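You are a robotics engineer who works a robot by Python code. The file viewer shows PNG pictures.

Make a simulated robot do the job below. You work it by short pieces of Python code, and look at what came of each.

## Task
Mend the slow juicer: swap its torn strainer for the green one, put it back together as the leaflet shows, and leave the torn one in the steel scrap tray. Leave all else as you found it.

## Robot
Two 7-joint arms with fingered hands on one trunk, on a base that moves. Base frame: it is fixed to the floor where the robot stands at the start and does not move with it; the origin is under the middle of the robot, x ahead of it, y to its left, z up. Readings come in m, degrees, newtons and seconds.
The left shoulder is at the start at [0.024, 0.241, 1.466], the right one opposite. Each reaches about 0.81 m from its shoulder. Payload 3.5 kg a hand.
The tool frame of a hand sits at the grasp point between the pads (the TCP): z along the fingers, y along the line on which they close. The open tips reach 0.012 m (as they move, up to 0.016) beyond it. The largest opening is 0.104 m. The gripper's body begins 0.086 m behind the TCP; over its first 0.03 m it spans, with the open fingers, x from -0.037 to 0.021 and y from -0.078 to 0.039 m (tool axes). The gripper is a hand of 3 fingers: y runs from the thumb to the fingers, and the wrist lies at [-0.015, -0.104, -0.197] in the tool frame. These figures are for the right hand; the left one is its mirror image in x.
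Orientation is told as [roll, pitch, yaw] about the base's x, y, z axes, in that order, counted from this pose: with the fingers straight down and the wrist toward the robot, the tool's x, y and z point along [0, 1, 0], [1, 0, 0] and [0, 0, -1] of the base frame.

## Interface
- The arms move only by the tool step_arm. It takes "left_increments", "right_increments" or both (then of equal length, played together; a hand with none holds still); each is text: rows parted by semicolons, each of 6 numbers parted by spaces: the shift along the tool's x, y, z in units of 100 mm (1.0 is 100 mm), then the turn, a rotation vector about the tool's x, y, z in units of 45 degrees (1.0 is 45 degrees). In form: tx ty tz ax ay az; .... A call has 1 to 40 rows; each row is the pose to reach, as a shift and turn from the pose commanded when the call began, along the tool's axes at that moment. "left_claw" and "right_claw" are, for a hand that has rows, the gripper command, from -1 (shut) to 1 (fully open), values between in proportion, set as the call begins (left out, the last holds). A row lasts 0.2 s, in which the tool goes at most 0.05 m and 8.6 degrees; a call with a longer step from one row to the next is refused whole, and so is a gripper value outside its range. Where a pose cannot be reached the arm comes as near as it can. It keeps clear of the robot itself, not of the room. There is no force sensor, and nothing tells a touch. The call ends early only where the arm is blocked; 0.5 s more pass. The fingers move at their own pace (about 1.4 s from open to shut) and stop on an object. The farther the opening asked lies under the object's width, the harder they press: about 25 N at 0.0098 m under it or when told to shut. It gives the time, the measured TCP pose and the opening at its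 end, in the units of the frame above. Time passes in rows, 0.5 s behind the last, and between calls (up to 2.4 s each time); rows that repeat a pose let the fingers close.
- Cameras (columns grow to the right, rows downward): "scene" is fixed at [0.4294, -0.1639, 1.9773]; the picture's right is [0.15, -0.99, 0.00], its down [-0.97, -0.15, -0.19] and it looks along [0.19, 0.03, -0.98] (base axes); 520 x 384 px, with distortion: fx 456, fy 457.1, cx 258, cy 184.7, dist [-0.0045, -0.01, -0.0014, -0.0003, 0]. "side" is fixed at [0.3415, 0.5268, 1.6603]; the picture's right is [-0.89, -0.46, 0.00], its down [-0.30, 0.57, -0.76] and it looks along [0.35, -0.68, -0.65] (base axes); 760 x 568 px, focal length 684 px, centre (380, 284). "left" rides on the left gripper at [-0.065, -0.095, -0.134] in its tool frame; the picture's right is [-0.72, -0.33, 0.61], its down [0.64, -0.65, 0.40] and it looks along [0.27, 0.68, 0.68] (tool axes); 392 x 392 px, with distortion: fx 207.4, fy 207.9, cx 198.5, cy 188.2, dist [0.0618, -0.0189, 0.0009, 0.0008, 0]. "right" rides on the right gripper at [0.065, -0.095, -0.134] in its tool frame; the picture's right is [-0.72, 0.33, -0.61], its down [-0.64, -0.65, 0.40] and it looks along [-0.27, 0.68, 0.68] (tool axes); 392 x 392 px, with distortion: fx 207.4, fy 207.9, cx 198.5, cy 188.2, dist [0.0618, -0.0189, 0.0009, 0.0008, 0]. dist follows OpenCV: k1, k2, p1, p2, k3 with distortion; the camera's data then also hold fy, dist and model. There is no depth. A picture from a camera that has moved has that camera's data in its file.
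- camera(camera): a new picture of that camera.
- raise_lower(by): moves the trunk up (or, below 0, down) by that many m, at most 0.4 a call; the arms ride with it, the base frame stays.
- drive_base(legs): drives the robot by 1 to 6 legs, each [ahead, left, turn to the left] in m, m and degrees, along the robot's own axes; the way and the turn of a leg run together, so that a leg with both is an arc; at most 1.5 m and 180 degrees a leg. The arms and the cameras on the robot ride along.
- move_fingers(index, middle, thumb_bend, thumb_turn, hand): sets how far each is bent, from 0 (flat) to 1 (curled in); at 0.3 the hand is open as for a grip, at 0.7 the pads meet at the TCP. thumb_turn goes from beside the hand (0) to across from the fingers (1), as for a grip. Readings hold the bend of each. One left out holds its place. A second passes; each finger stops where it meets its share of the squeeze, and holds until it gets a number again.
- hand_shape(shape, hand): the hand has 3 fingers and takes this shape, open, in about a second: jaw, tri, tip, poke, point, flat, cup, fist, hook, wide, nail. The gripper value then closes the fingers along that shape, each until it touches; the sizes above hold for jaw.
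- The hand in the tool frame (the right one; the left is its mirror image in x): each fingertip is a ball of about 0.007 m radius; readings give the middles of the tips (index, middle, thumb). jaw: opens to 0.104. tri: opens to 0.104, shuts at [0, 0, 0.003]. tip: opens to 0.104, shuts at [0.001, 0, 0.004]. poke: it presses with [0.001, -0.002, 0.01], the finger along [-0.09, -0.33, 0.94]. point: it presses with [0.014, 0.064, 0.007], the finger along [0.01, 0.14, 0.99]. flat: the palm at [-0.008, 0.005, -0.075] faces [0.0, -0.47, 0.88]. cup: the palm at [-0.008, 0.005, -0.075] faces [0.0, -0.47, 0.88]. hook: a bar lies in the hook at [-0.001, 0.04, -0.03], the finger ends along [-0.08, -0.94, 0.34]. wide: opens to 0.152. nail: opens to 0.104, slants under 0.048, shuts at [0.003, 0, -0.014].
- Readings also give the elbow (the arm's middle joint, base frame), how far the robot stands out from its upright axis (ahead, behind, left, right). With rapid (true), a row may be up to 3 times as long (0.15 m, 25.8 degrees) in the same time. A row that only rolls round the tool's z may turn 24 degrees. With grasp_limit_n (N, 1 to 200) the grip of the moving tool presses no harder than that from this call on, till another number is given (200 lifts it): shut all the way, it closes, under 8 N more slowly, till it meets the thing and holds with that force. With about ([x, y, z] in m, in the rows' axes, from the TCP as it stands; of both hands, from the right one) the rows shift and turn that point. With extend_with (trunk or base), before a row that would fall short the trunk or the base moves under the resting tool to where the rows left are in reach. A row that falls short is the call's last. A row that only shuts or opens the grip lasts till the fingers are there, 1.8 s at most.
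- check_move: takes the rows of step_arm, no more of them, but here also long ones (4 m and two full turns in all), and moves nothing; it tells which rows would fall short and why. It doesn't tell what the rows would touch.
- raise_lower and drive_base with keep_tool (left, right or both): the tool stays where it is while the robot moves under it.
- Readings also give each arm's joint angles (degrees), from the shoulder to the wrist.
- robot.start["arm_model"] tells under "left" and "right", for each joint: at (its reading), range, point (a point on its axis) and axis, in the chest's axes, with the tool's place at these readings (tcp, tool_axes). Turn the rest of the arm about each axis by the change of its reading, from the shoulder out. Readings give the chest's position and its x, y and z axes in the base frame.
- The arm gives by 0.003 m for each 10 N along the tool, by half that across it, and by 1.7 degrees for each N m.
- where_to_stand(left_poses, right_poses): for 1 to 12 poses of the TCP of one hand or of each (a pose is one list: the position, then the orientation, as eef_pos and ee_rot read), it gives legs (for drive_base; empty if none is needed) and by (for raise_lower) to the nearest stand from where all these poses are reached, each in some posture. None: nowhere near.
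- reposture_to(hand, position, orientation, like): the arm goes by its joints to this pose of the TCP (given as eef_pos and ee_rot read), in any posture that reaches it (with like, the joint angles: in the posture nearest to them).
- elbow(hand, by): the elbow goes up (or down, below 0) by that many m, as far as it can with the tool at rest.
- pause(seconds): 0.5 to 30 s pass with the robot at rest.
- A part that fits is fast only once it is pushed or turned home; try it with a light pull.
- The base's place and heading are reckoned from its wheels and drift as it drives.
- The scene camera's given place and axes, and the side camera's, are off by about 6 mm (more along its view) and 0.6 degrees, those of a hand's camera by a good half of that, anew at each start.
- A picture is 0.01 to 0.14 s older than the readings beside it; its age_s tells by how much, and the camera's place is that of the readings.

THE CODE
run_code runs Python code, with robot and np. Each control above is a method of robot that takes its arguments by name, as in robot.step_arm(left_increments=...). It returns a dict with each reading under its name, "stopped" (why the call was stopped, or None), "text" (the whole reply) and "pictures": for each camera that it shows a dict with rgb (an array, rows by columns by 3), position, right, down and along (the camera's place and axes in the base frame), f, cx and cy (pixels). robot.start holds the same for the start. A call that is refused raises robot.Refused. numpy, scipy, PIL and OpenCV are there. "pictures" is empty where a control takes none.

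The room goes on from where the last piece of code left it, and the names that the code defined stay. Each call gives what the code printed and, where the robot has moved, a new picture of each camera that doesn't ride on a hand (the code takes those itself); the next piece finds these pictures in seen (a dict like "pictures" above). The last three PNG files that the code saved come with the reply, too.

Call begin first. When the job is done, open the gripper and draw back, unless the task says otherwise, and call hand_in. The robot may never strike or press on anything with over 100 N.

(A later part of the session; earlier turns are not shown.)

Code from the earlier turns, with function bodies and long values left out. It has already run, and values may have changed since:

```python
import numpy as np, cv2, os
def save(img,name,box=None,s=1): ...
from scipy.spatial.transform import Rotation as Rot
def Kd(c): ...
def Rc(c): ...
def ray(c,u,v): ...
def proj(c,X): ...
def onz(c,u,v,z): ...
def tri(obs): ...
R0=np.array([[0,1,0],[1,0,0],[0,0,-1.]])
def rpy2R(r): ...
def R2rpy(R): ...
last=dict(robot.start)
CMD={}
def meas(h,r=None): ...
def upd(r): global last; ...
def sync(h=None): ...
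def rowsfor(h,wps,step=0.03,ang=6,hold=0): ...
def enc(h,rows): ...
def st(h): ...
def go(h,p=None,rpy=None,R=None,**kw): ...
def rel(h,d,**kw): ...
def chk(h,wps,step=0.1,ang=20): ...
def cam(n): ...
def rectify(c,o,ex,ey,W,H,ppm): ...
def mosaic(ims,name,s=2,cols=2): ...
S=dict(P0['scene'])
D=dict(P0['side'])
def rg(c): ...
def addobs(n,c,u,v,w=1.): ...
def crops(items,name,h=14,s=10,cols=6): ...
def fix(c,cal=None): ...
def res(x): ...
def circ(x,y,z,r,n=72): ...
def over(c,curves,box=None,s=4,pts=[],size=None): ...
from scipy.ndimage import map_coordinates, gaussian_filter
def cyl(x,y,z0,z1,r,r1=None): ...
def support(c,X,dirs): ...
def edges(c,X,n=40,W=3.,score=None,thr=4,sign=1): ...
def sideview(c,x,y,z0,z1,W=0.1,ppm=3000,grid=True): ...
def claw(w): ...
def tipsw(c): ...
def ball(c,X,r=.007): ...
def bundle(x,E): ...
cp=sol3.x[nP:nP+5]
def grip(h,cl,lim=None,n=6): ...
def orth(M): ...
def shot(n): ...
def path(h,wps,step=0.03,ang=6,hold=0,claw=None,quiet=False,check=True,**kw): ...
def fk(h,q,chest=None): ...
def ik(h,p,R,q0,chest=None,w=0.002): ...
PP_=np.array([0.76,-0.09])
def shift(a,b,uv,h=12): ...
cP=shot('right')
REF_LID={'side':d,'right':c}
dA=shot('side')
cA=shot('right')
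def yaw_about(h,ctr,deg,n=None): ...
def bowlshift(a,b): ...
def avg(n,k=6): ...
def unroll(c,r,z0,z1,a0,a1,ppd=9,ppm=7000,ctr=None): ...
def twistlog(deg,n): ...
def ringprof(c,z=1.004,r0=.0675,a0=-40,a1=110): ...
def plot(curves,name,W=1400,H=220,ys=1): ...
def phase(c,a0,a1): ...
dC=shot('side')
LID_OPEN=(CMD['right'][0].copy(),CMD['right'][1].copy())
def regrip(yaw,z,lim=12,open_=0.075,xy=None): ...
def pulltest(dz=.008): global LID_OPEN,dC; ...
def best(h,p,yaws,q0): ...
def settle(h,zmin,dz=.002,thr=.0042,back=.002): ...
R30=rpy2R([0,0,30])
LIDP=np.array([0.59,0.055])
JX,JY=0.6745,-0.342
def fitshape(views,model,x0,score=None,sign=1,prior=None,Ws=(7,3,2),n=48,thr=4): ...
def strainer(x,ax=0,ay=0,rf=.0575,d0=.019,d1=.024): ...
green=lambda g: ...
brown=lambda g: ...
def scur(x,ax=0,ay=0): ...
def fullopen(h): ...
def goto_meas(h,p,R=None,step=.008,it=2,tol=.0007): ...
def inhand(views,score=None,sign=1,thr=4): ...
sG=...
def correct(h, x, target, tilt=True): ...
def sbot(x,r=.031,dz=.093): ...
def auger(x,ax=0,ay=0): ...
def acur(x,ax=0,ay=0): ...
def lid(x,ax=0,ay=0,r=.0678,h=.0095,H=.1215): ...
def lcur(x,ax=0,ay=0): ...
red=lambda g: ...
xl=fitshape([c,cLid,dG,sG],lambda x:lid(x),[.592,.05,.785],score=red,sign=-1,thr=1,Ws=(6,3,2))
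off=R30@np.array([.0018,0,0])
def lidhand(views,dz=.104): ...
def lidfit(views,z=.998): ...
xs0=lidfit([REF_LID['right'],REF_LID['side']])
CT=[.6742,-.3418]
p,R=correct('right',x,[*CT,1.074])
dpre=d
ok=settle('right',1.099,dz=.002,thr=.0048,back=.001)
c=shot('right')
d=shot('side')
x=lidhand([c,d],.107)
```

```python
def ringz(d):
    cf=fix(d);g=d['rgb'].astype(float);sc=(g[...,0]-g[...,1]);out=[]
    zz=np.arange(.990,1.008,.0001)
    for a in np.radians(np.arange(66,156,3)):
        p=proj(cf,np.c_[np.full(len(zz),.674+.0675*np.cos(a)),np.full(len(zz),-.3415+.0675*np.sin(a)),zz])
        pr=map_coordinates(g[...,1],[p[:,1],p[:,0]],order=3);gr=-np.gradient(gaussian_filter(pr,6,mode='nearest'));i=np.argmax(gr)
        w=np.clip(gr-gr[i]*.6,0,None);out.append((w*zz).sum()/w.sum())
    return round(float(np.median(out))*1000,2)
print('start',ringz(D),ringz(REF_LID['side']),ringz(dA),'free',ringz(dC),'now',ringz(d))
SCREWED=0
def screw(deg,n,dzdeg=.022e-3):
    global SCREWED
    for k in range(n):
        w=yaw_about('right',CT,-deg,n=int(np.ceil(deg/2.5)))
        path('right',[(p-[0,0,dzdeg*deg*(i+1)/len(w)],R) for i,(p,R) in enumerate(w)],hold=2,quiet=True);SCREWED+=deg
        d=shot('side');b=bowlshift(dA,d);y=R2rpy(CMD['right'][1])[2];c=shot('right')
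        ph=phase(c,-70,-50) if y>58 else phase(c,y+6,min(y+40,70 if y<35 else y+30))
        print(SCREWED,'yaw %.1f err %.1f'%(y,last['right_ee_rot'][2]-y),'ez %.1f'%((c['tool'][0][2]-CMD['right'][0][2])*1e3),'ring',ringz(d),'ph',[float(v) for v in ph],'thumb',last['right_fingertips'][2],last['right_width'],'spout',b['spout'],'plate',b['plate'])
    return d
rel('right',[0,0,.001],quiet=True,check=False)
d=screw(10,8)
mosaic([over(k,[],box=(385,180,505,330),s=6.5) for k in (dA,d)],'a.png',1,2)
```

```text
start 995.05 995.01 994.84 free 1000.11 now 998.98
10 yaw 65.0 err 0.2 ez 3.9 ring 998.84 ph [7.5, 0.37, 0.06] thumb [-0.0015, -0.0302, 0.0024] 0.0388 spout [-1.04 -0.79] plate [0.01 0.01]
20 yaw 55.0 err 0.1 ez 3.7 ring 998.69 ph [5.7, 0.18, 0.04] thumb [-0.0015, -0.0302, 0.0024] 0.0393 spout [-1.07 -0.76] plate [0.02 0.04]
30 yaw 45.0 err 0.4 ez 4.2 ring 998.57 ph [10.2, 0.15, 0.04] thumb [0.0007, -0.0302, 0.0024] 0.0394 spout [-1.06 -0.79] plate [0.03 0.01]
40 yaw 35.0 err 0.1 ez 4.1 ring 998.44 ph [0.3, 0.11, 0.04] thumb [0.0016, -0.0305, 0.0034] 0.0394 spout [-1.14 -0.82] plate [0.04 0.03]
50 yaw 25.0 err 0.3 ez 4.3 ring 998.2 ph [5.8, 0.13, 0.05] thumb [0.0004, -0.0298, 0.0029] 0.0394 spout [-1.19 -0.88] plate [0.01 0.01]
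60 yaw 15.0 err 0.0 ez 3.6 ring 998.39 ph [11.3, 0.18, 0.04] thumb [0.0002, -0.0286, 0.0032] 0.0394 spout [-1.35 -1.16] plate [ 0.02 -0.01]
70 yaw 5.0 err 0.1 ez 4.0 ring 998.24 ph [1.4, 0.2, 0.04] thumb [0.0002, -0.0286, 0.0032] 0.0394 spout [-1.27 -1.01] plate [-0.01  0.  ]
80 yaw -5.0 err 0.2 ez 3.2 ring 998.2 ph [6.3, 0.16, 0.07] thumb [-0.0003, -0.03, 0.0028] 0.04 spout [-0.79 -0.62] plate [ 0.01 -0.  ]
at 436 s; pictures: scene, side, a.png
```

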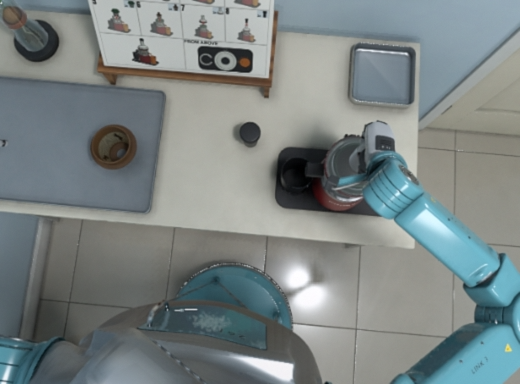

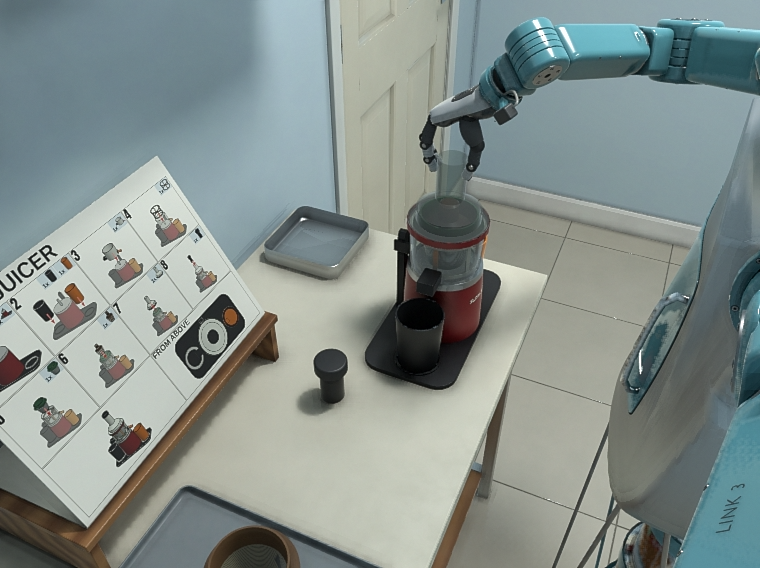

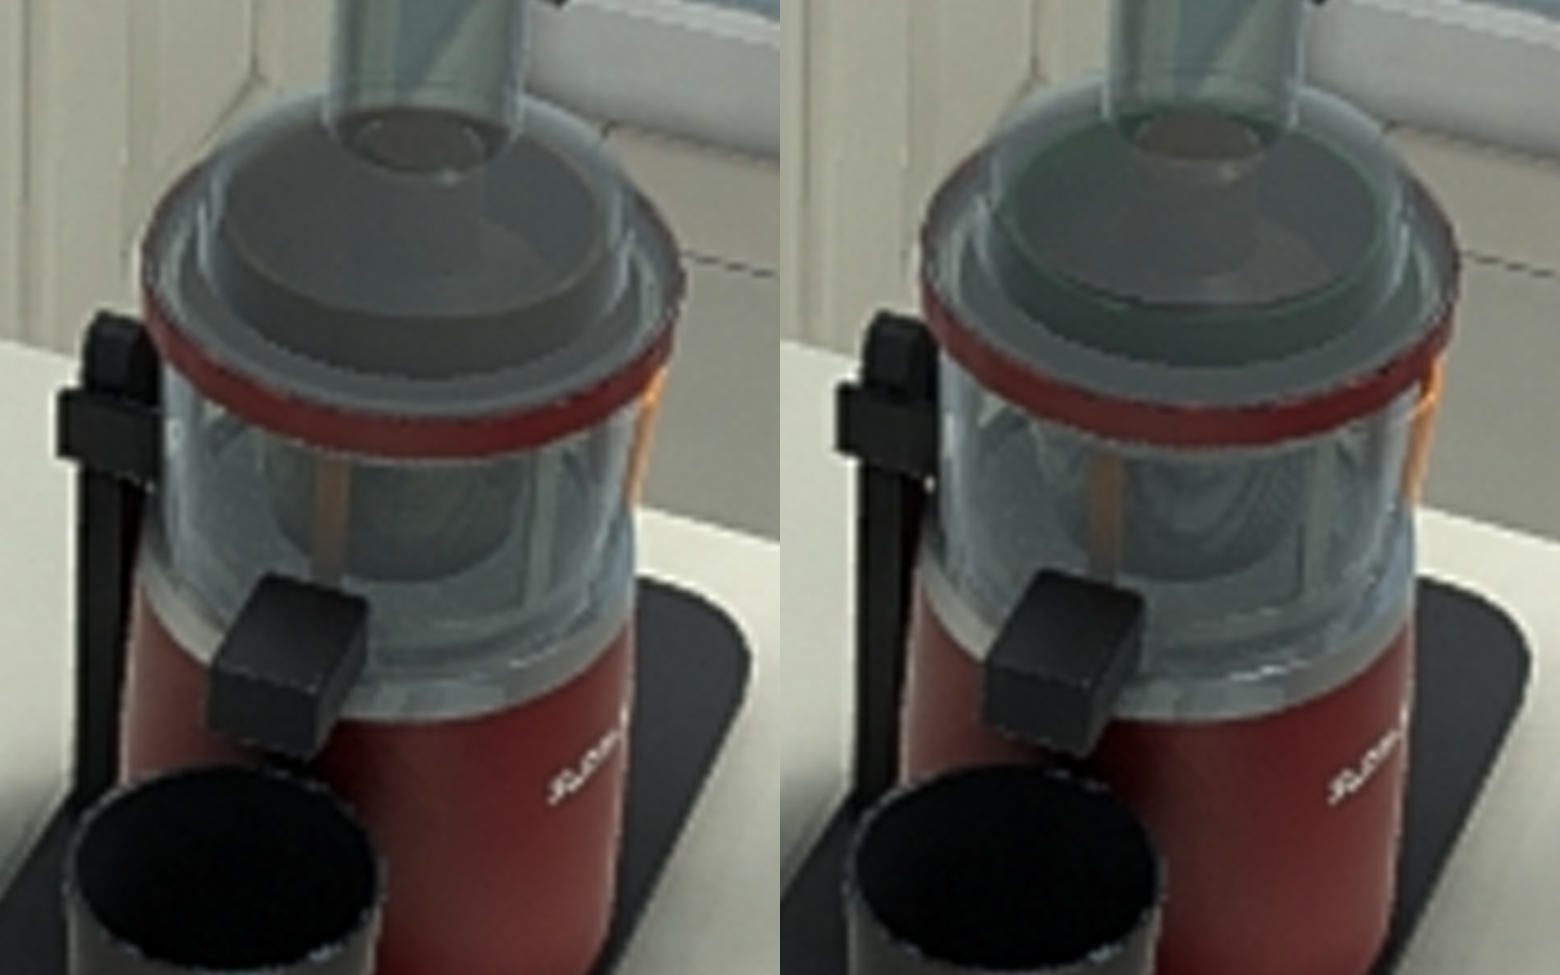

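```python
rel('right',[0,0,.003],quiet=True,check=False)
d,free=pulltest(.007);print('free?',free)
go('right',LID_OPEN[0]+[0,0,-.002],step=.003,hold=2,quiet=True);go('right',LID_OPEN[0],quiet=True)
if not free:
    regrip(75,1.1045,lim=15)
    rel('right',[0,0,-.0015],quiet=True,check=False)
    d=screw(10,8)
mosaic([over(k,[],box=(385,180,505,330),s=6.5) for k in (dA,d)],'a.png',1,2)
```

```text
PULL fork [ 0.4  -0.96] wiper [ 0.94 -1.17] spout top [ 1.35 -1.56] ring [ 1.32 -1.91]
free? False
right t 440.9 pos [0.6774, -0.3388, 1.1053] rot [0.4, 0.0, -5.0] w 0.0762 bend [0.41, 0.42, 0.41, 0.99] q [62.4, 54.7, -62.2, 120.0, 43.4, -83.5, 63.6]
   err mm [1.3 0.5 1.2] deg [0.3 0.1 0. ] elbow [0.4075, -0.5683, 1.2585]
   tips [[0.0063, 0.0454, 0.0037], [-0.0113, 0.0438, 0.0041], [0.0005, -0.0454, 0.003]]
right t 446.4 pos [0.6735, -0.341, 1.1057] rot [-0.1, 0.1, 74.9] w 0.0403 bend [0.56, 0.56, 0.55, 1.0] q [65.0, 54.9, -59.1, 92.6, 100.3, -71.1, -45.2]
   err mm [0.7 0.4 1.2] deg [-0.1 -0.1 -0.1] elbow [0.4079, -0.5697, 1.2683]
   tips [[0.0074, 0.0247, 0.0043], [-0.0117, 0.0257, 0.0024], [0.0006, -0.03, 0.0027]]
90 yaw 65.0 err 0.1 ez 2.6 ring 997.41 ph [1.7, 0.38, 0.04] thumb [0.0, -0.0296, 0.0033] 0.0395 spout [0.41 0.1 ] plate [0.01 0.02]
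100 yaw 55.0 err 0.3 ez 2.7 ring 997.14 ph [3.5, 0.21, 0.04] thumb [0.0001, -0.031, 0.003] 0.0391 spout [0.42 0.09] plate [0.01 0.01]
110 yaw 45.0 err 0.1 ez 2.7 ring 997.07 ph [9.0, 0.23, 0.04] thumb [-0.0004, -0.0297, 0.0031] 0.0391 spout [0.39 0.1 ] plate [0.02 0.01]
120 yaw 35.0 err 0.1 ez 1.7 ring 996.82 ph [12.5, 0.22, 0.04] thumb [0.0015, -0.0299, 0.003] 0.0398 spout [0.4  0.08] plate [0.05 0.01]
130 yaw 25.0 err 0.1 ez 2.1 ring 996.64 ph [3.8, 0.23, 0.03] thumb [0.0002, -0.0298, 0.0029] 0.0398 spout [0.45 0.15] plate [0.05 0.02]
140 yaw 15.0 err -0.0 ez 2.1 ring 996.39 ph [8.2, 0.25, 0.04] thumb [0.0002, -0.0298, 0.0029] 0.0398 spout [0.43 0.19] plate [ 0.01 -0.  ]
150 yaw 5.0 err -0.0 ez 2.2 ring 996.1 ph [12.8, 0.23, 0.14] thumb [0.0002, -0.0298, 0.0029] 0.0398 spout [0.51 0.24] plate [-0.02  0.01]
160 yaw -5.0 err 0.0 ez 2.1 ring 995.75 ph [4.8, 0.19, 0.04] thumb [0.0002, -0.0298, 0.0029] 0.0397 spout [0.5  0.35] plate [ 0.03 -0.01]
at 458 s; pictures: scene, side, a.png
```

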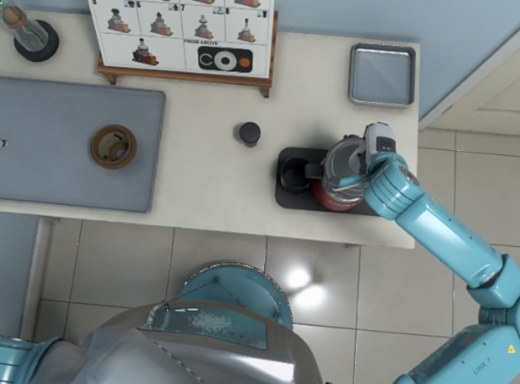

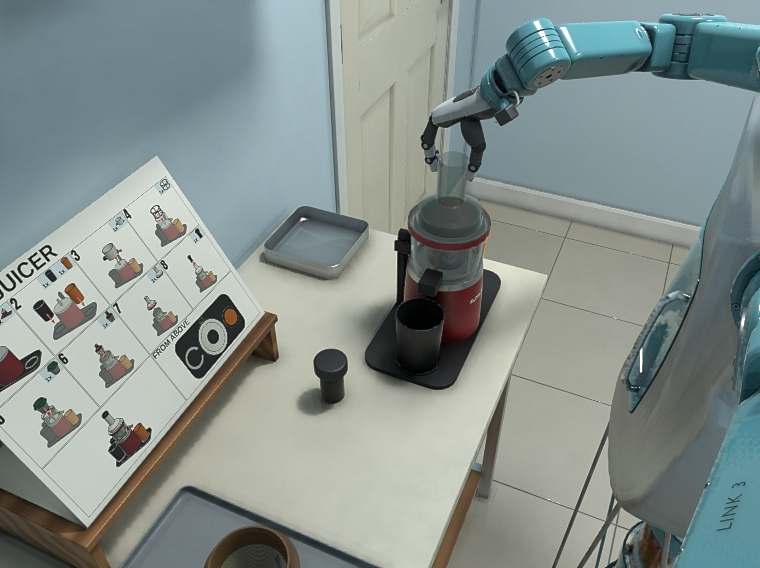

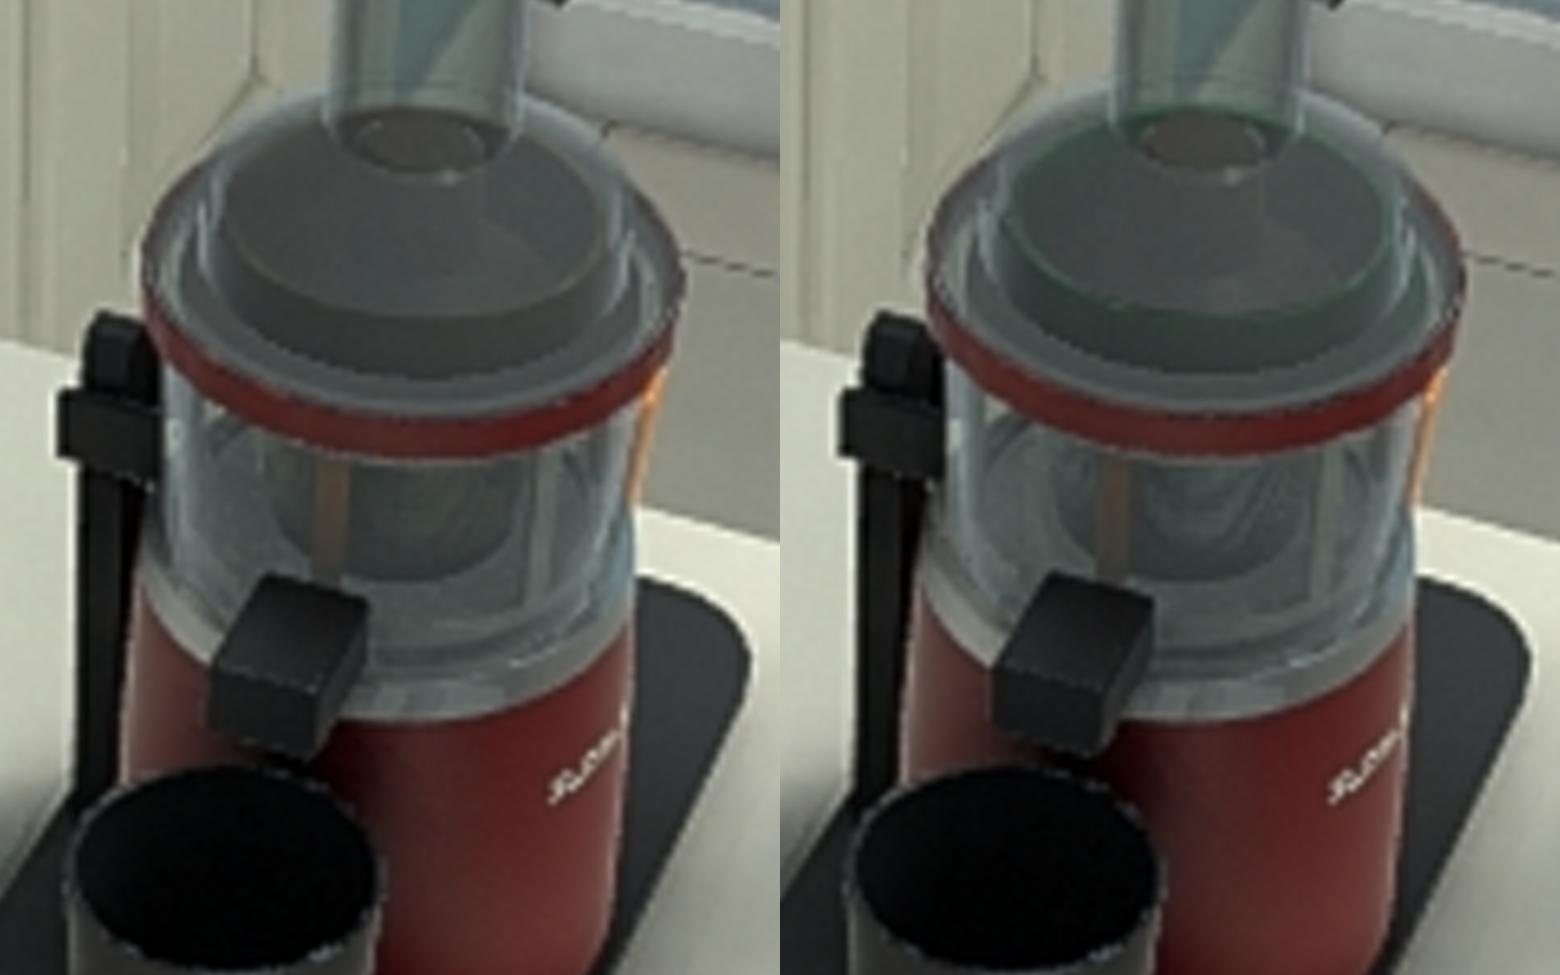

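```python
regrip(50,1.102,lim=18)
rel('right',[0,0,-.001],quiet=True,check=False)
d=screw(4,7,dzdeg=.015e-3)
```

```text
right t 459.6 pos [0.6756, -0.3397, 1.1022] rot [0.3, -0.1, -5.0] w 0.0752 bend [0.41, 0.41, 0.42, 0.99] q [63.3, 55.3, -64.1, 120.2, 43.2, -82.7, 64.4]
   err mm [1.3 0.6 1. ] deg [ 0.3 -0.1  0. ] elbow [0.4075, -0.5702, 1.2597]
   tips [[0.0066, 0.0443, 0.0038], [-0.0104, 0.0443, 0.0034], [0.0, -0.0453, 0.0032]]
right t 464.5 pos [0.6752, -0.3396, 1.1044] rot [0.0, 0.0, 49.9] w 0.0384 bend [0.56, 0.57, 0.55, 1.0] q [64.0, 60.7, -61.7, 105.2, 84.5, -59.8, -11.2]
   err mm [2.1 1.2 2.4] deg [-0.  -0.  -0.1] elbow [0.3895, -0.591, 1.2757]
   tips [[0.0061, 0.0237, 0.004], [-0.0115, 0.0238, 0.0041], [0.0015, -0.0315, 0.0043]]
164 yaw 46.0 err 0.3 ez 3.7 ring 996.2 ph [2.3, 0.26, 0.04] thumb [-0.0018, -0.0308, 0.0023] 0.0385 spout [0.29 0.05] plate [0.01 0.02]
168 yaw 42.0 err 0.5 ez 2.8 ring 996.05 ph [0.2, 0.21, 0.04] thumb [-0.0018, -0.0308, 0.0023] 0.0384 spout [ 0.29 -0.02] plate [0.03 0.01]
172 yaw 38.0 err 0.2 ez 2.8 ring 995.88 ph [10.0, 0.19, 0.03] thumb [-0.0018, -0.0308, 0.0023] 0.0385 spout [-0.38 -0.42] plate [0.04 0.  ]
176 yaw 34.0 err 0.3 ez 2.5 ring 995.71 ph [5.5, 0.22, 0.05] thumb [-0.0002, -0.031, 0.0029] 0.0384 spout [-0.33 -0.42] plate [0.05 0.02]
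180 yaw 30.0 err 0.7 ez 2.4 ring 995.77 ph [3.6, 0.18, 0.05] thumb [-0.0002, -0.031, 0.0029] 0.0384 spout [-0.34 -0.41] plate [0.03 0.03]
184 yaw 26.0 err 0.6 ez 2.5 ring 995.75 ph [0.9, 0.18, 0.05] thumb [-0.001, -0.0306, 0.0032] 0.0388 spout [-0.29 -0.4 ] plate [0.03 0.01]
188 yaw 22.0 err 0.8 ez 2.1 ring 995.8 ph [12.5, 0.15, 0.05] thumb [-0.001, -0.0306, 0.0032] 0.0388 spout [-0.3  -0.38] plate [0.03 0.02]
at 472 s; pictures: scene, side
```

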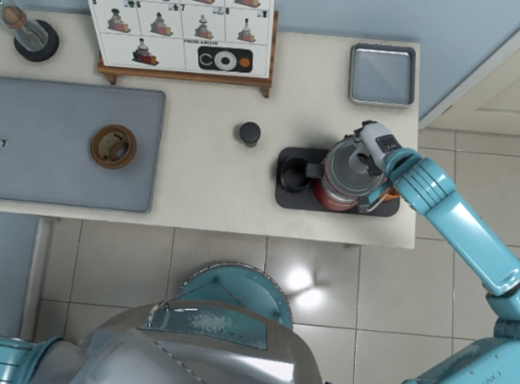

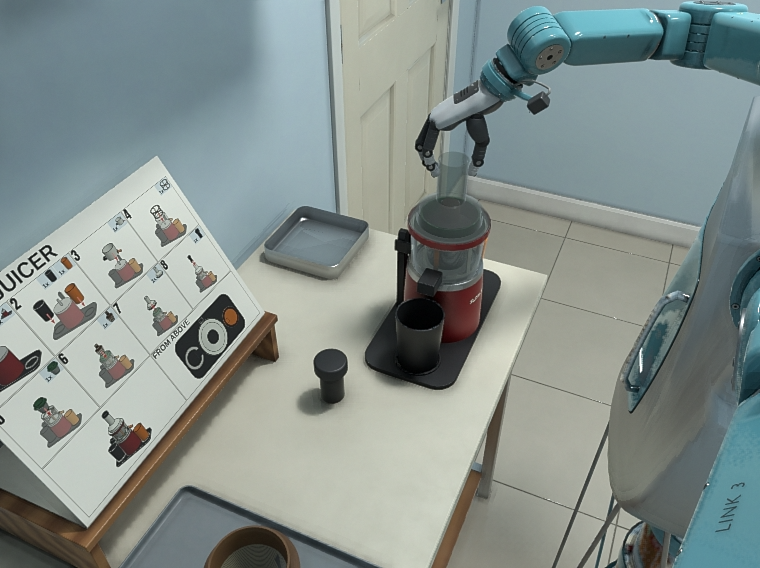

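```python
d=screw(3,5,dzdeg=.005e-3)
```

```text
191 yaw 19.0 err 0.5 ez 1.7 ring 995.44 ph [9.4, 0.17, 0.05] thumb [0.0008, -0.0309, 0.0032] 0.0385 spout [-0.27 -0.35] plate [ 0.01 -0.01]
194 yaw 16.0 err 0.7 ez 2.8 ring 995.34 ph [6.7, 0.17, 0.05] thumb [0.0008, -0.0309, 0.0032] 0.0385 spout [-0.3  -0.36] plate [-0.    0.02]
197 yaw 13.0 err 1.1 ez 1.7 ring 995.07 ph [8.1, 0.18, 0.05] thumb [0.0008, -0.0309, 0.0032] 0.038 spout [-0.4  -0.38] plate [ 0.01 -0.  ]
200 yaw 10.0 err 1.1 ez 2.3 ring 994.7 ph [8.1, 0.25, 0.05] thumb [0.0008, -0.0309, 0.0032] 0.0376 spout [-0.62 -0.5 ] plate [-0.01  0.02]
203 yaw 7.0 err 1.2 ez 2.5 ring 994.85 ph [8.2, 0.23, 0.08] thumb [0.0008, -0.0309, 0.0032] 0.0379 spout [-0.64 -0.51] plate [-0.02 -0.01]
at 476 s; pictures: scene, side
```

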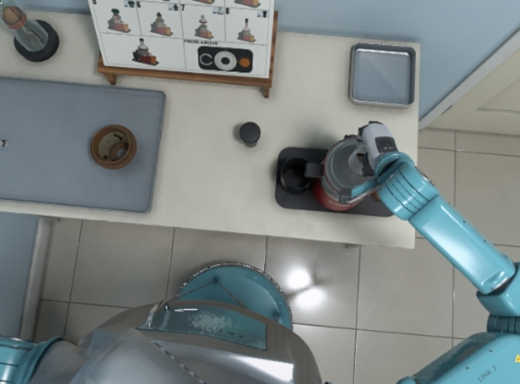

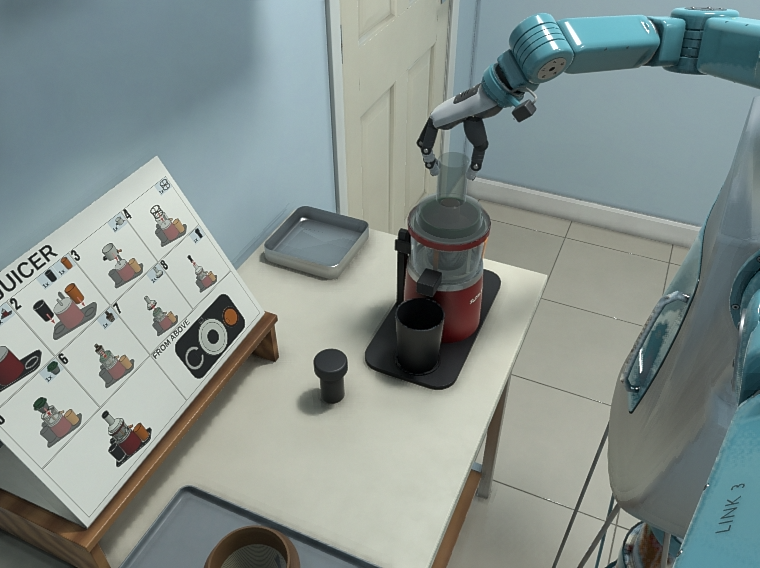

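```python
path('right',yaw_about('right',CT,1.5,n=1),hold=1,quiet=True,check=False)
grip('right',claw(.078),n=4)
go('right',[JX,JY+.0015,1.13],R=rpy2R([0,0,5]),step=.01,quiet=True)
go('right',[JX,JY+.0015,1.17],R=R0,hold=2,quiet=True)
cS=shot('right');dS=avg('side',3);print(ringz(dS),ringz(REF_LID['side']),bowlshift(REF_LID['side'],dS),phase(cS,-25,62));xs2=lidfit([cS,dS]);print(xs0)
mosaic([over(k,[],box=(385,140,505,330),s=6) for k in (REF_LID['side'],dS)],'a.png',1,2)
path('right',[([.71,-.2,1.18],R0),([*PP_,1.1],R0),([*PP_,.90],R0)],hold=2,step=.025)
c=shot('right')
def pusher(x,ax=0,ay=0):
    Q=Rot.from_euler('xy',[ax,ay]).as_matrix()
    return np.vstack([circ(0,0,0,.0263),circ(0,0,-.0183,.0263),circ(0,0,-.082,.0185)])@Q.T+np.array(x[:3])
def pcur(x,ax=0,ay=0): P=pusher(x,ax,ay);return [P[:72],P[72:144],P[144:]]
xp=fitshape([c,cP,dS,sG],lambda x:pusher(x),[PP_[0],PP_[1]-.002,.866])
mosaic([over(k,pcur(xp),size=520) for k in (c,dS,sG)],'b.png',1,3)
```

```text
right t 479.2 pos [0.675, -0.3403, 1.1009] rot [-0.2, 0.0, 8.7] w 0.0761 bend [0.4, 0.4, 0.41, 0.99] q [63.1, 59.1, -63.8, 119.0, 49.7, -72.4, 49.5]
   err mm [1.  0.  0.4] deg [-0.2 -0.   0.2] elbow [0.397, -0.5828, 1.2713]
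   tips [[0.0058, 0.0462, 0.0041], [-0.0113, 0.0461, 0.0027], [-0.0001, -0.0464, 0.0033]]
994.72 995.01 {'spout': array([-0.04, -0.05], dtype=float32), 'fork': array([ 0.54, -0.19], dtype=float32), 'ring': array([-0.12,  0.15], dtype=float32), 'text': array([ 0.03, -0.02], dtype=float32), 'wiper': array([-0.13,  0.78], dtype=float32), 'plate': array([-0.02,  0.02], dtype=float32)} (np.float64(7.8), np.float64(0.2), np.float64(0.13))
fit [ 0.673  -0.3411  0.9983 -0.0481 -0.0183] n [56, 51] med 0.28
[ 0.6742 -0.3416  0.9973 -0.0331 -0.0093]
right t 485.7 pos [0.7606, -0.0888, 0.9016] rot [0.1, 0.1, 0.0] w 0.0761 bend [0.4, 0.4, 0.41, 0.99] q [58.8, 0.4, -83.1, 54.3, 22.9, -58.3, 70.2]
   err mm [0.6 1.2 1.6] deg [ 0.1  0.1 -0. ] elbow [0.4867, -0.311, 1.1803]
fit [ 0.7585 -0.0928  0.866 ] n [37, 46, 48, 48] med 0.28
at 486 s; pictures: scene, side, a.png, b.png
```

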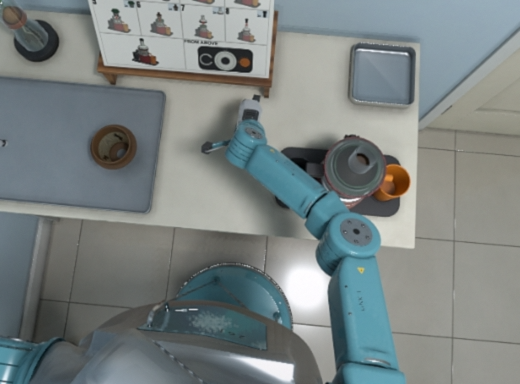

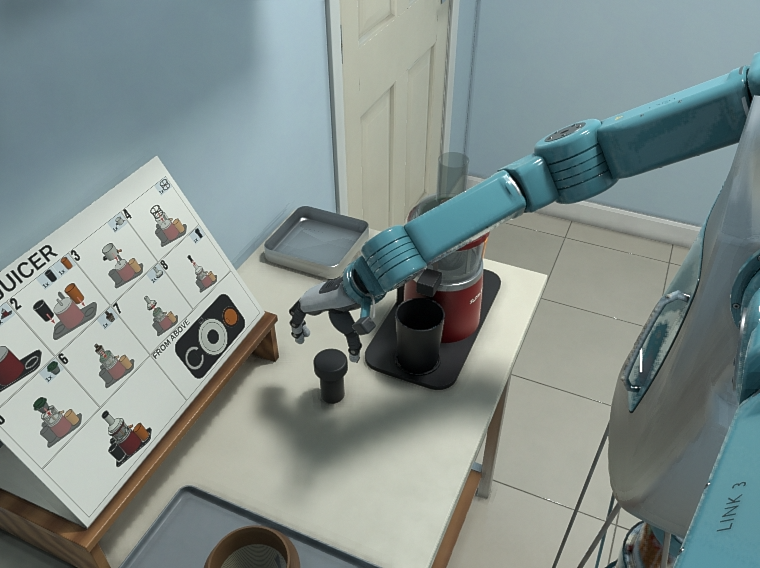

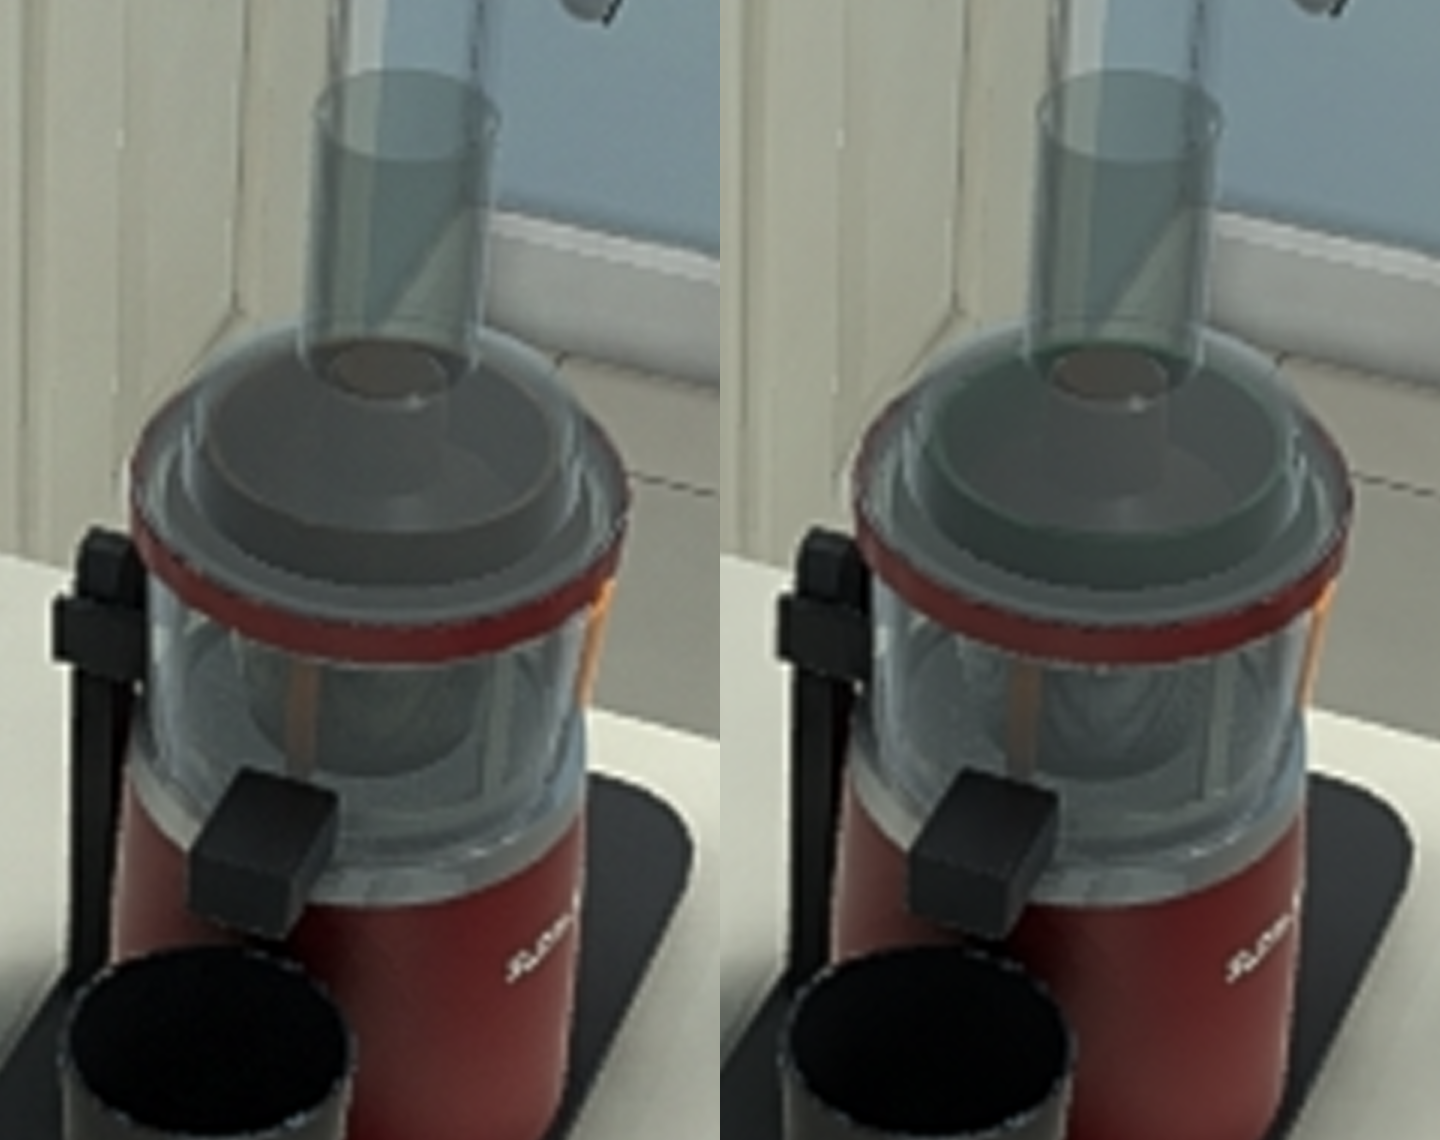

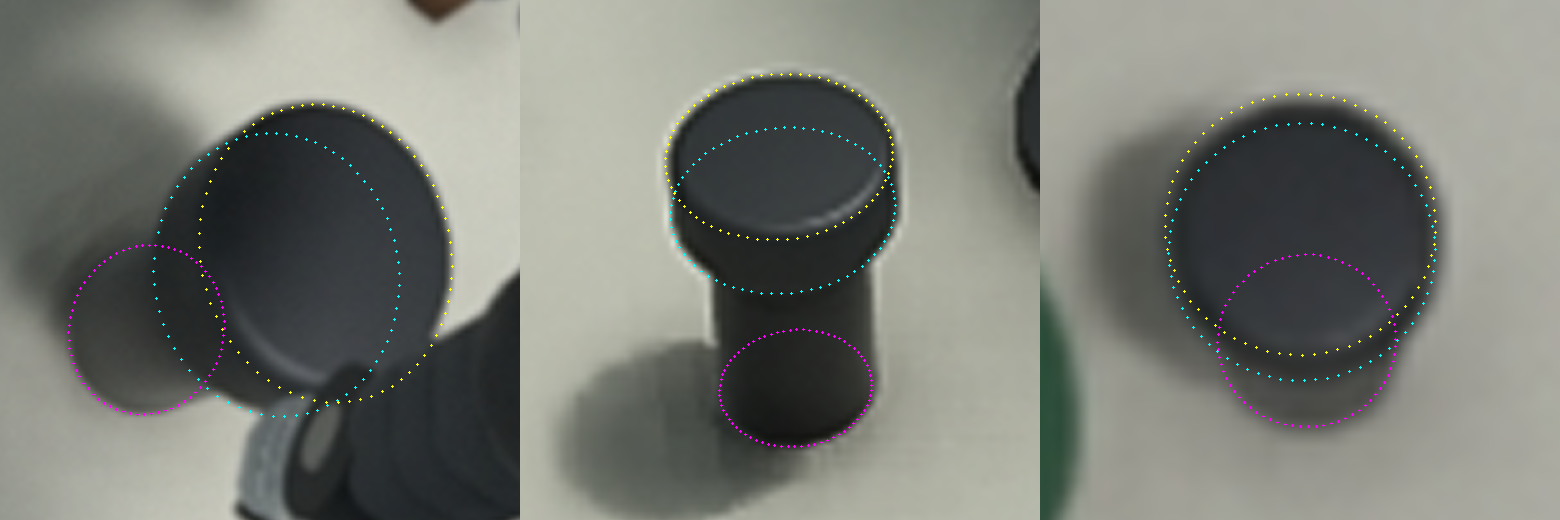

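```python
c=goto_meas('right',[xp[0]+.001,xp[1]+.0018,.860])
grip('right',-1,12)
rel('right',[0,0,.03],step=.006,quiet=True)
path('right',[([*PP_,1.1],R0),([.72,-.18,1.22],R0),([JX,JY+.002,1.22],R0)],step=.02,hold=3)
def pushhand(views):
    p=views[0]['tool'][0]
    x=fitshape(views,lambda x:pusher(x,x[3],x[4]),[p[0]-.001,p[1]-.002,p[2]+.006,0,0],Ws=(6,3,2),n=72,prior=np.array([.003,.003,.002,.05,.05]))
    foot=pcur(x,*x[3:])[2].mean(0);print('  offset',((x[:3]-p)*1e3).round(1),'tilt',np.degrees(x[3:]).round(1),'foot',foot);return x,foot
c=shot('right');d=shot('side');x,foot=pushhand([c,d])
CH=np.array([.674,-.3418])
mosaic([over(k,pcur(x,*x[3:])+[circ(*CH,1.1185,.024)],size=780) for k in (c,d)],'a.png',1,2)
```

```text
at [ 0.7597 -0.0906  0.8596] err [ 0.1  0.4 -0.4] [0.1, 0.0, 0.0]
right t 490.7 pos [0.7605, -0.0905, 0.8593] rot [0.1, 0.0, 0.0] w 0.0448 bend [0.54, 0.53, 0.52, 1.0] q [55.6, -3.7, -83.6, 43.4, 20.4, -50.6, 70.0]
   err mm [0.9 2.  0.1] deg [0.1 0.  0. ] elbow [0.4756, -0.2877, 1.169]
   tips [[0.0066, 0.0271, 0.0042], [-0.013, 0.0287, 0.0046], [0.0002, -0.0308, 0.0031]]
right t 498.5 pos [0.6765, -0.339, 1.2226] rot [0.1, 0.0, 0.1] w 0.0443 bend [0.54, 0.53, 0.54, 1.0] q [76.1, 53.6, -55.0, 118.5, 59.6, -93.5, 54.2]
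   err mm [2.  1.  2.6] deg [0.1 0.  0.1] elbow [0.4282, -0.568, 1.3064]
fit [ 0.676  -0.3411  1.226   0.0041  0.0092] n [50, 70] med 0.3
  offset [-0.3 -1.8  3.8] tilt [0.2 0.5] foot [ 0.6753 -0.3408  1.144 ]
at 499 s; pictures: scene, side, a.png
```

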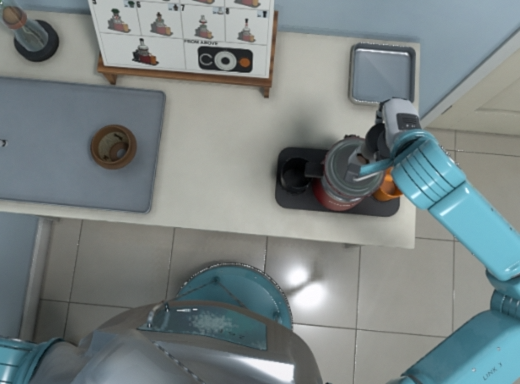

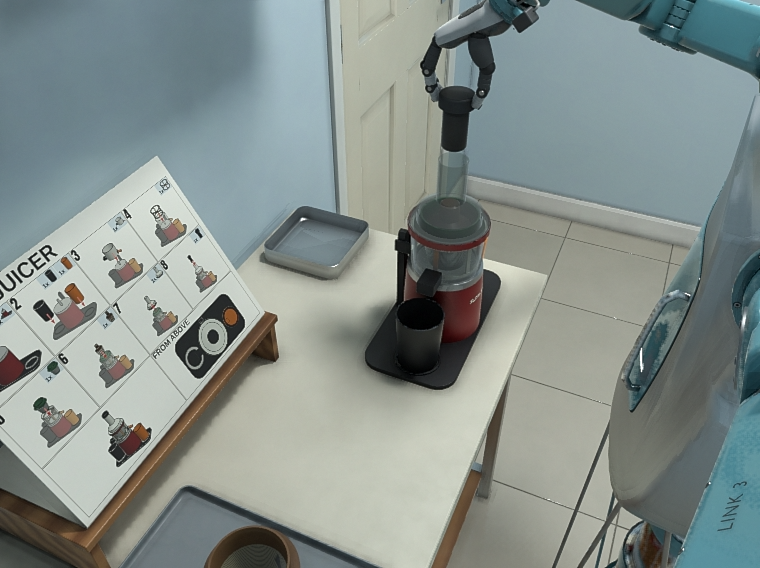

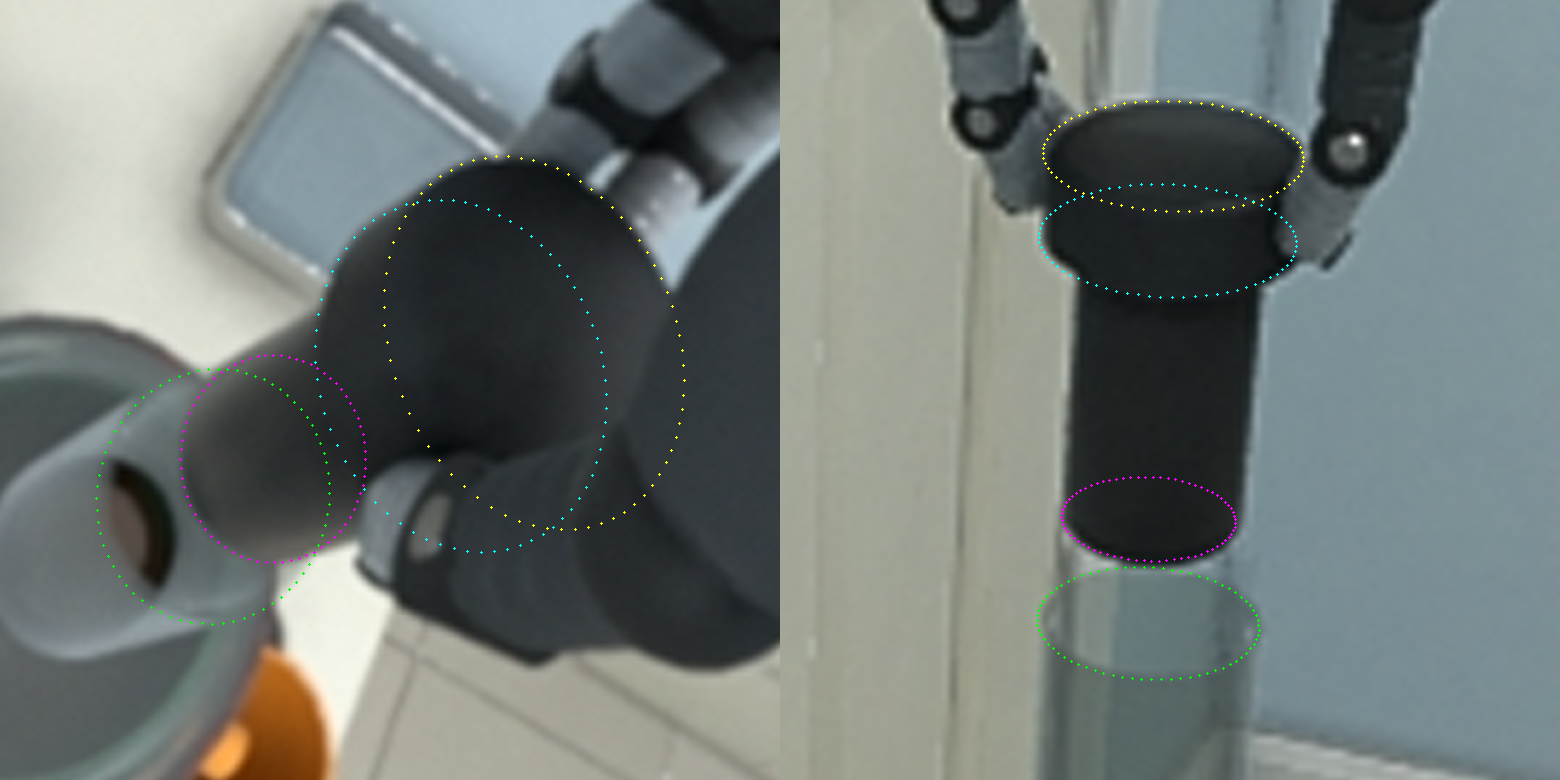

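```python
rel('right',[-.001,-.001,-.018],step=.006,hold=2,quiet=True)
c=shot('right');d=shot('side');x,foot=pushhand([c,d])
e=CH-foot[:2];print(e)
if np.abs(e).max()>.0008: rel('right',[e[0]*.8,e[1]*.8,0],quiet=True,check=False,hold=2)
hit=settle('right',1.183,dz=.004,thr=.006,back=.004);print('hit',hit)
if not hit:
    go('right',[*CMD['right'][0][:2],1.138],step=.006,hold=1)
    ok=settle('right',1.122,thr=.0045);print(ok)
c=shot('right');d=shot('side')
cur=[circ(*CH,cp[3],cp[4]),circ(*CH,cp[2],cp[4])]
mosaic([over(k,cur,size=780) for k in (c,d)],'a.png',1,2)
```

```text
fit [ 0.6735 -0.3416  1.2083  0.0392  0.024 ] n [48, 69] med 0.42
  offset [-0.6 -2.   4.6] tilt [2.2 1.4] foot [ 0.6716 -0.3384  1.1264]
[ 0.0024 -0.0034]
  cmd 1.1980 meas 1.1993 0.0443 [0.1, 0.1, 0.0]
  cmd 1.1940 meas 1.1947 0.0443 [0.1, 0.0, 0.1]
  cmd 1.1900 meas 1.1913 0.0443 [0.1, 0.1, 0.1]
  cmd 1.1860 meas 1.1866 0.0443 [0.1, 0.1, 0.1]
  cmd 1.1820 meas 1.1831 0.0443 [0.1, 0.1, 0.1]
hit False
right t 505.2 pos [0.6755, -0.3419, 1.1409] rot [0.1, 0.0, 0.1] w 0.0443 bend [0.54, 0.53, 0.53, 1.0] q [64.9, 56.4, -58.6, 120.4, 49.9, -83.7, 56.4]
   err mm [0.  1.8 2.9] deg [0.1 0.  0.1] elbow [0.4088, -0.578, 1.2739]
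  cmd 1.1360 meas 1.1381 0.0445 [0.0, 0.1, 0.1]
  cmd 1.1340 meas 1.1359 0.0445 [0.1, 0.1, 0.1]
  cmd 1.1320 meas 1.1339 0.0439 [0.1, 0.0, 0.1]
  cmd 1.1300 meas 1.1329 0.0439 [0.1, 0.0, 0.1]
  cmd 1.1280 meas 1.1322 0.0439 [0.2, -0.1, 0.1]
  cmd 1.1260 meas 1.1320 0.0444 [0.2, -0.2, 0.0]
True
at 509 s; pictures: scene, side, a.png
```

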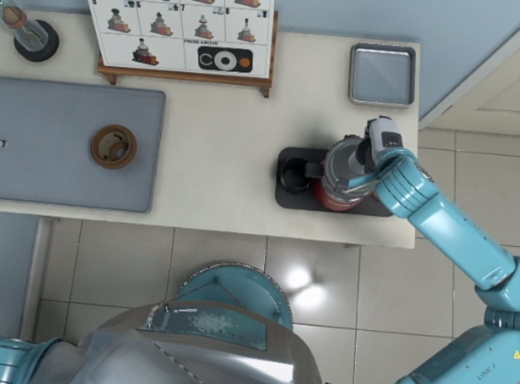

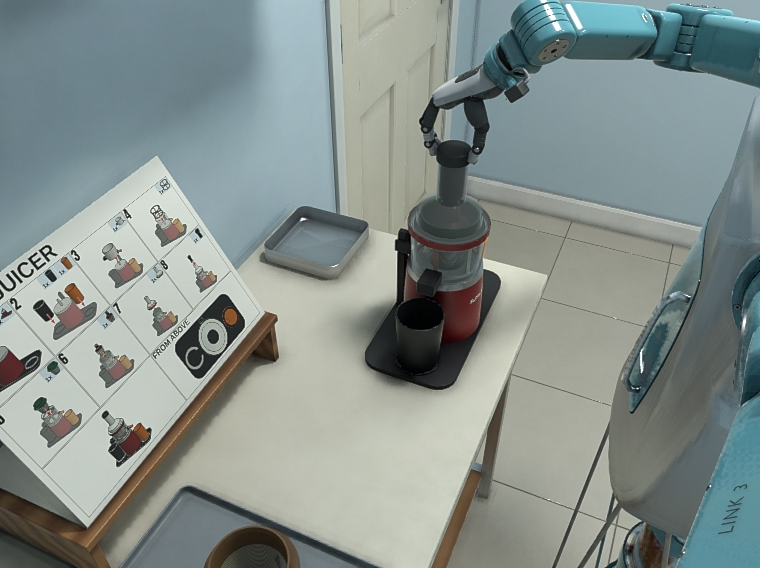

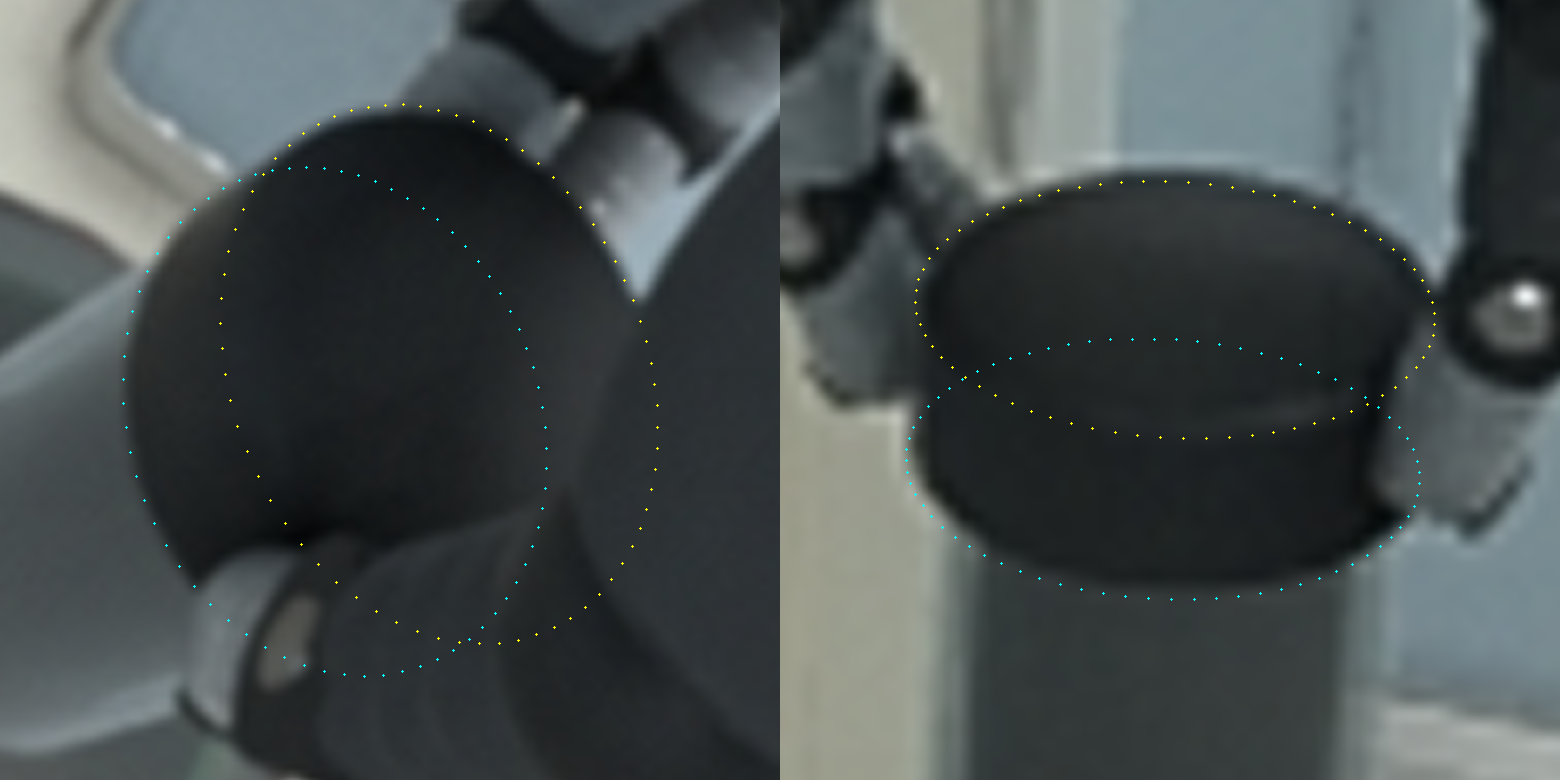

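```python
rel('right',[0,0,.002],quiet=True,check=False)
grip('right',claw(.08),n=4)
go('right',[JX,JY,1.18],step=.012,quiet=True)
path('right',[([.6,-.45,1.19],R0),([.52,-.56,1.12],R0)],hold=2)
dF=avg('side',3);sF=avg('scene',3)
print('cap',shift(D,dF,(453,153),14),bowlshift(D,dF),'cup',shift(D,dF,(420,312),18),'orange',shift(S,sF,(396,183),14))
mosaic([over(k,[],box=(360,130,520,400),s=4.5) for k in (D,dF)],'a.png',1,2)
for h in('left','right'):
    for yaw in (0,30,60):
        r=robot.where_to_stand(**{h+'_poses':[[.98,-.425,.875,0,0,yaw],[.98,-.425,.98,0,0,yaw]]});print(h,yaw,r['text'].replace('\n',' '))
```

```text
right t 511.4 pos [0.6761, -0.3438, 1.1321] rot [0.1, 0.0, 0.1] w 0.0814 bend [0.39, 0.4, 0.38, 0.99] q [65.3, 56.9, -60.6, 120.3, 49.4, -82.1, 57.1]
   err mm [ 0.6 -0.1  2.1] deg [0.1 0.  0.1] elbow [0.4043, -0.5791, 1.2743]
   tips [[0.0067, 0.0473, 0.0041], [-0.0106, 0.0473, 0.0039], [-0.0006, -0.0482, 0.0021]]
right t 515.5 pos [0.5201, -0.56, 1.1241] rot [0.1, 0.0, 0.1] w 0.0814 bend [0.39, 0.4, 0.38, 0.99] q [56.6, 114.9, -70.6, 129.4, 75.7, -35.6, 27.1]
   err mm [0.1 0.  4.1] deg [0.1 0.  0.1] elbow [0.1542, -0.6211, 1.4118]
cap [ 0.65 -0.35] {'spout': array([0.24, 0.04], dtype=float32), 'fork': array([ 0.72, -0.24], dtype=float32), 'ring': array([0.59, 0.25], dtype=float32), 'text': array([ 0.03, -0.01], dtype=float32), 'wiper': array([0.47, 0.67], dtype=float32), 'plate': array([0.01, 0.01], dtype=float32)} cup [0.05 0.02] orange [-0.01  0.19]
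left 0 legs: [[0.15, -0.225, 0.0], [0.0, 0.0, -30.0]] by: -0.2
left 30 legs: [[0.15, -0.225, 0.0], [0.0, 0.0, -30.0]] by: -0.2
left 60 legs: [[0.15, -0.15, 0.0], [0.0, 0.0, -60.0]] by: -0.2
right 0 legs: [[0.15, 0.0, 0.0]] by: -0.2
right 30 legs: [[0.15, -0.15, 0.0]] by: -0.2
right 60 legs: [[0.15, -0.15, 0.0], [0.0, 0.0, 15.0]] by: -0.2
at 515 s; pictures: scene, side, a.png
```

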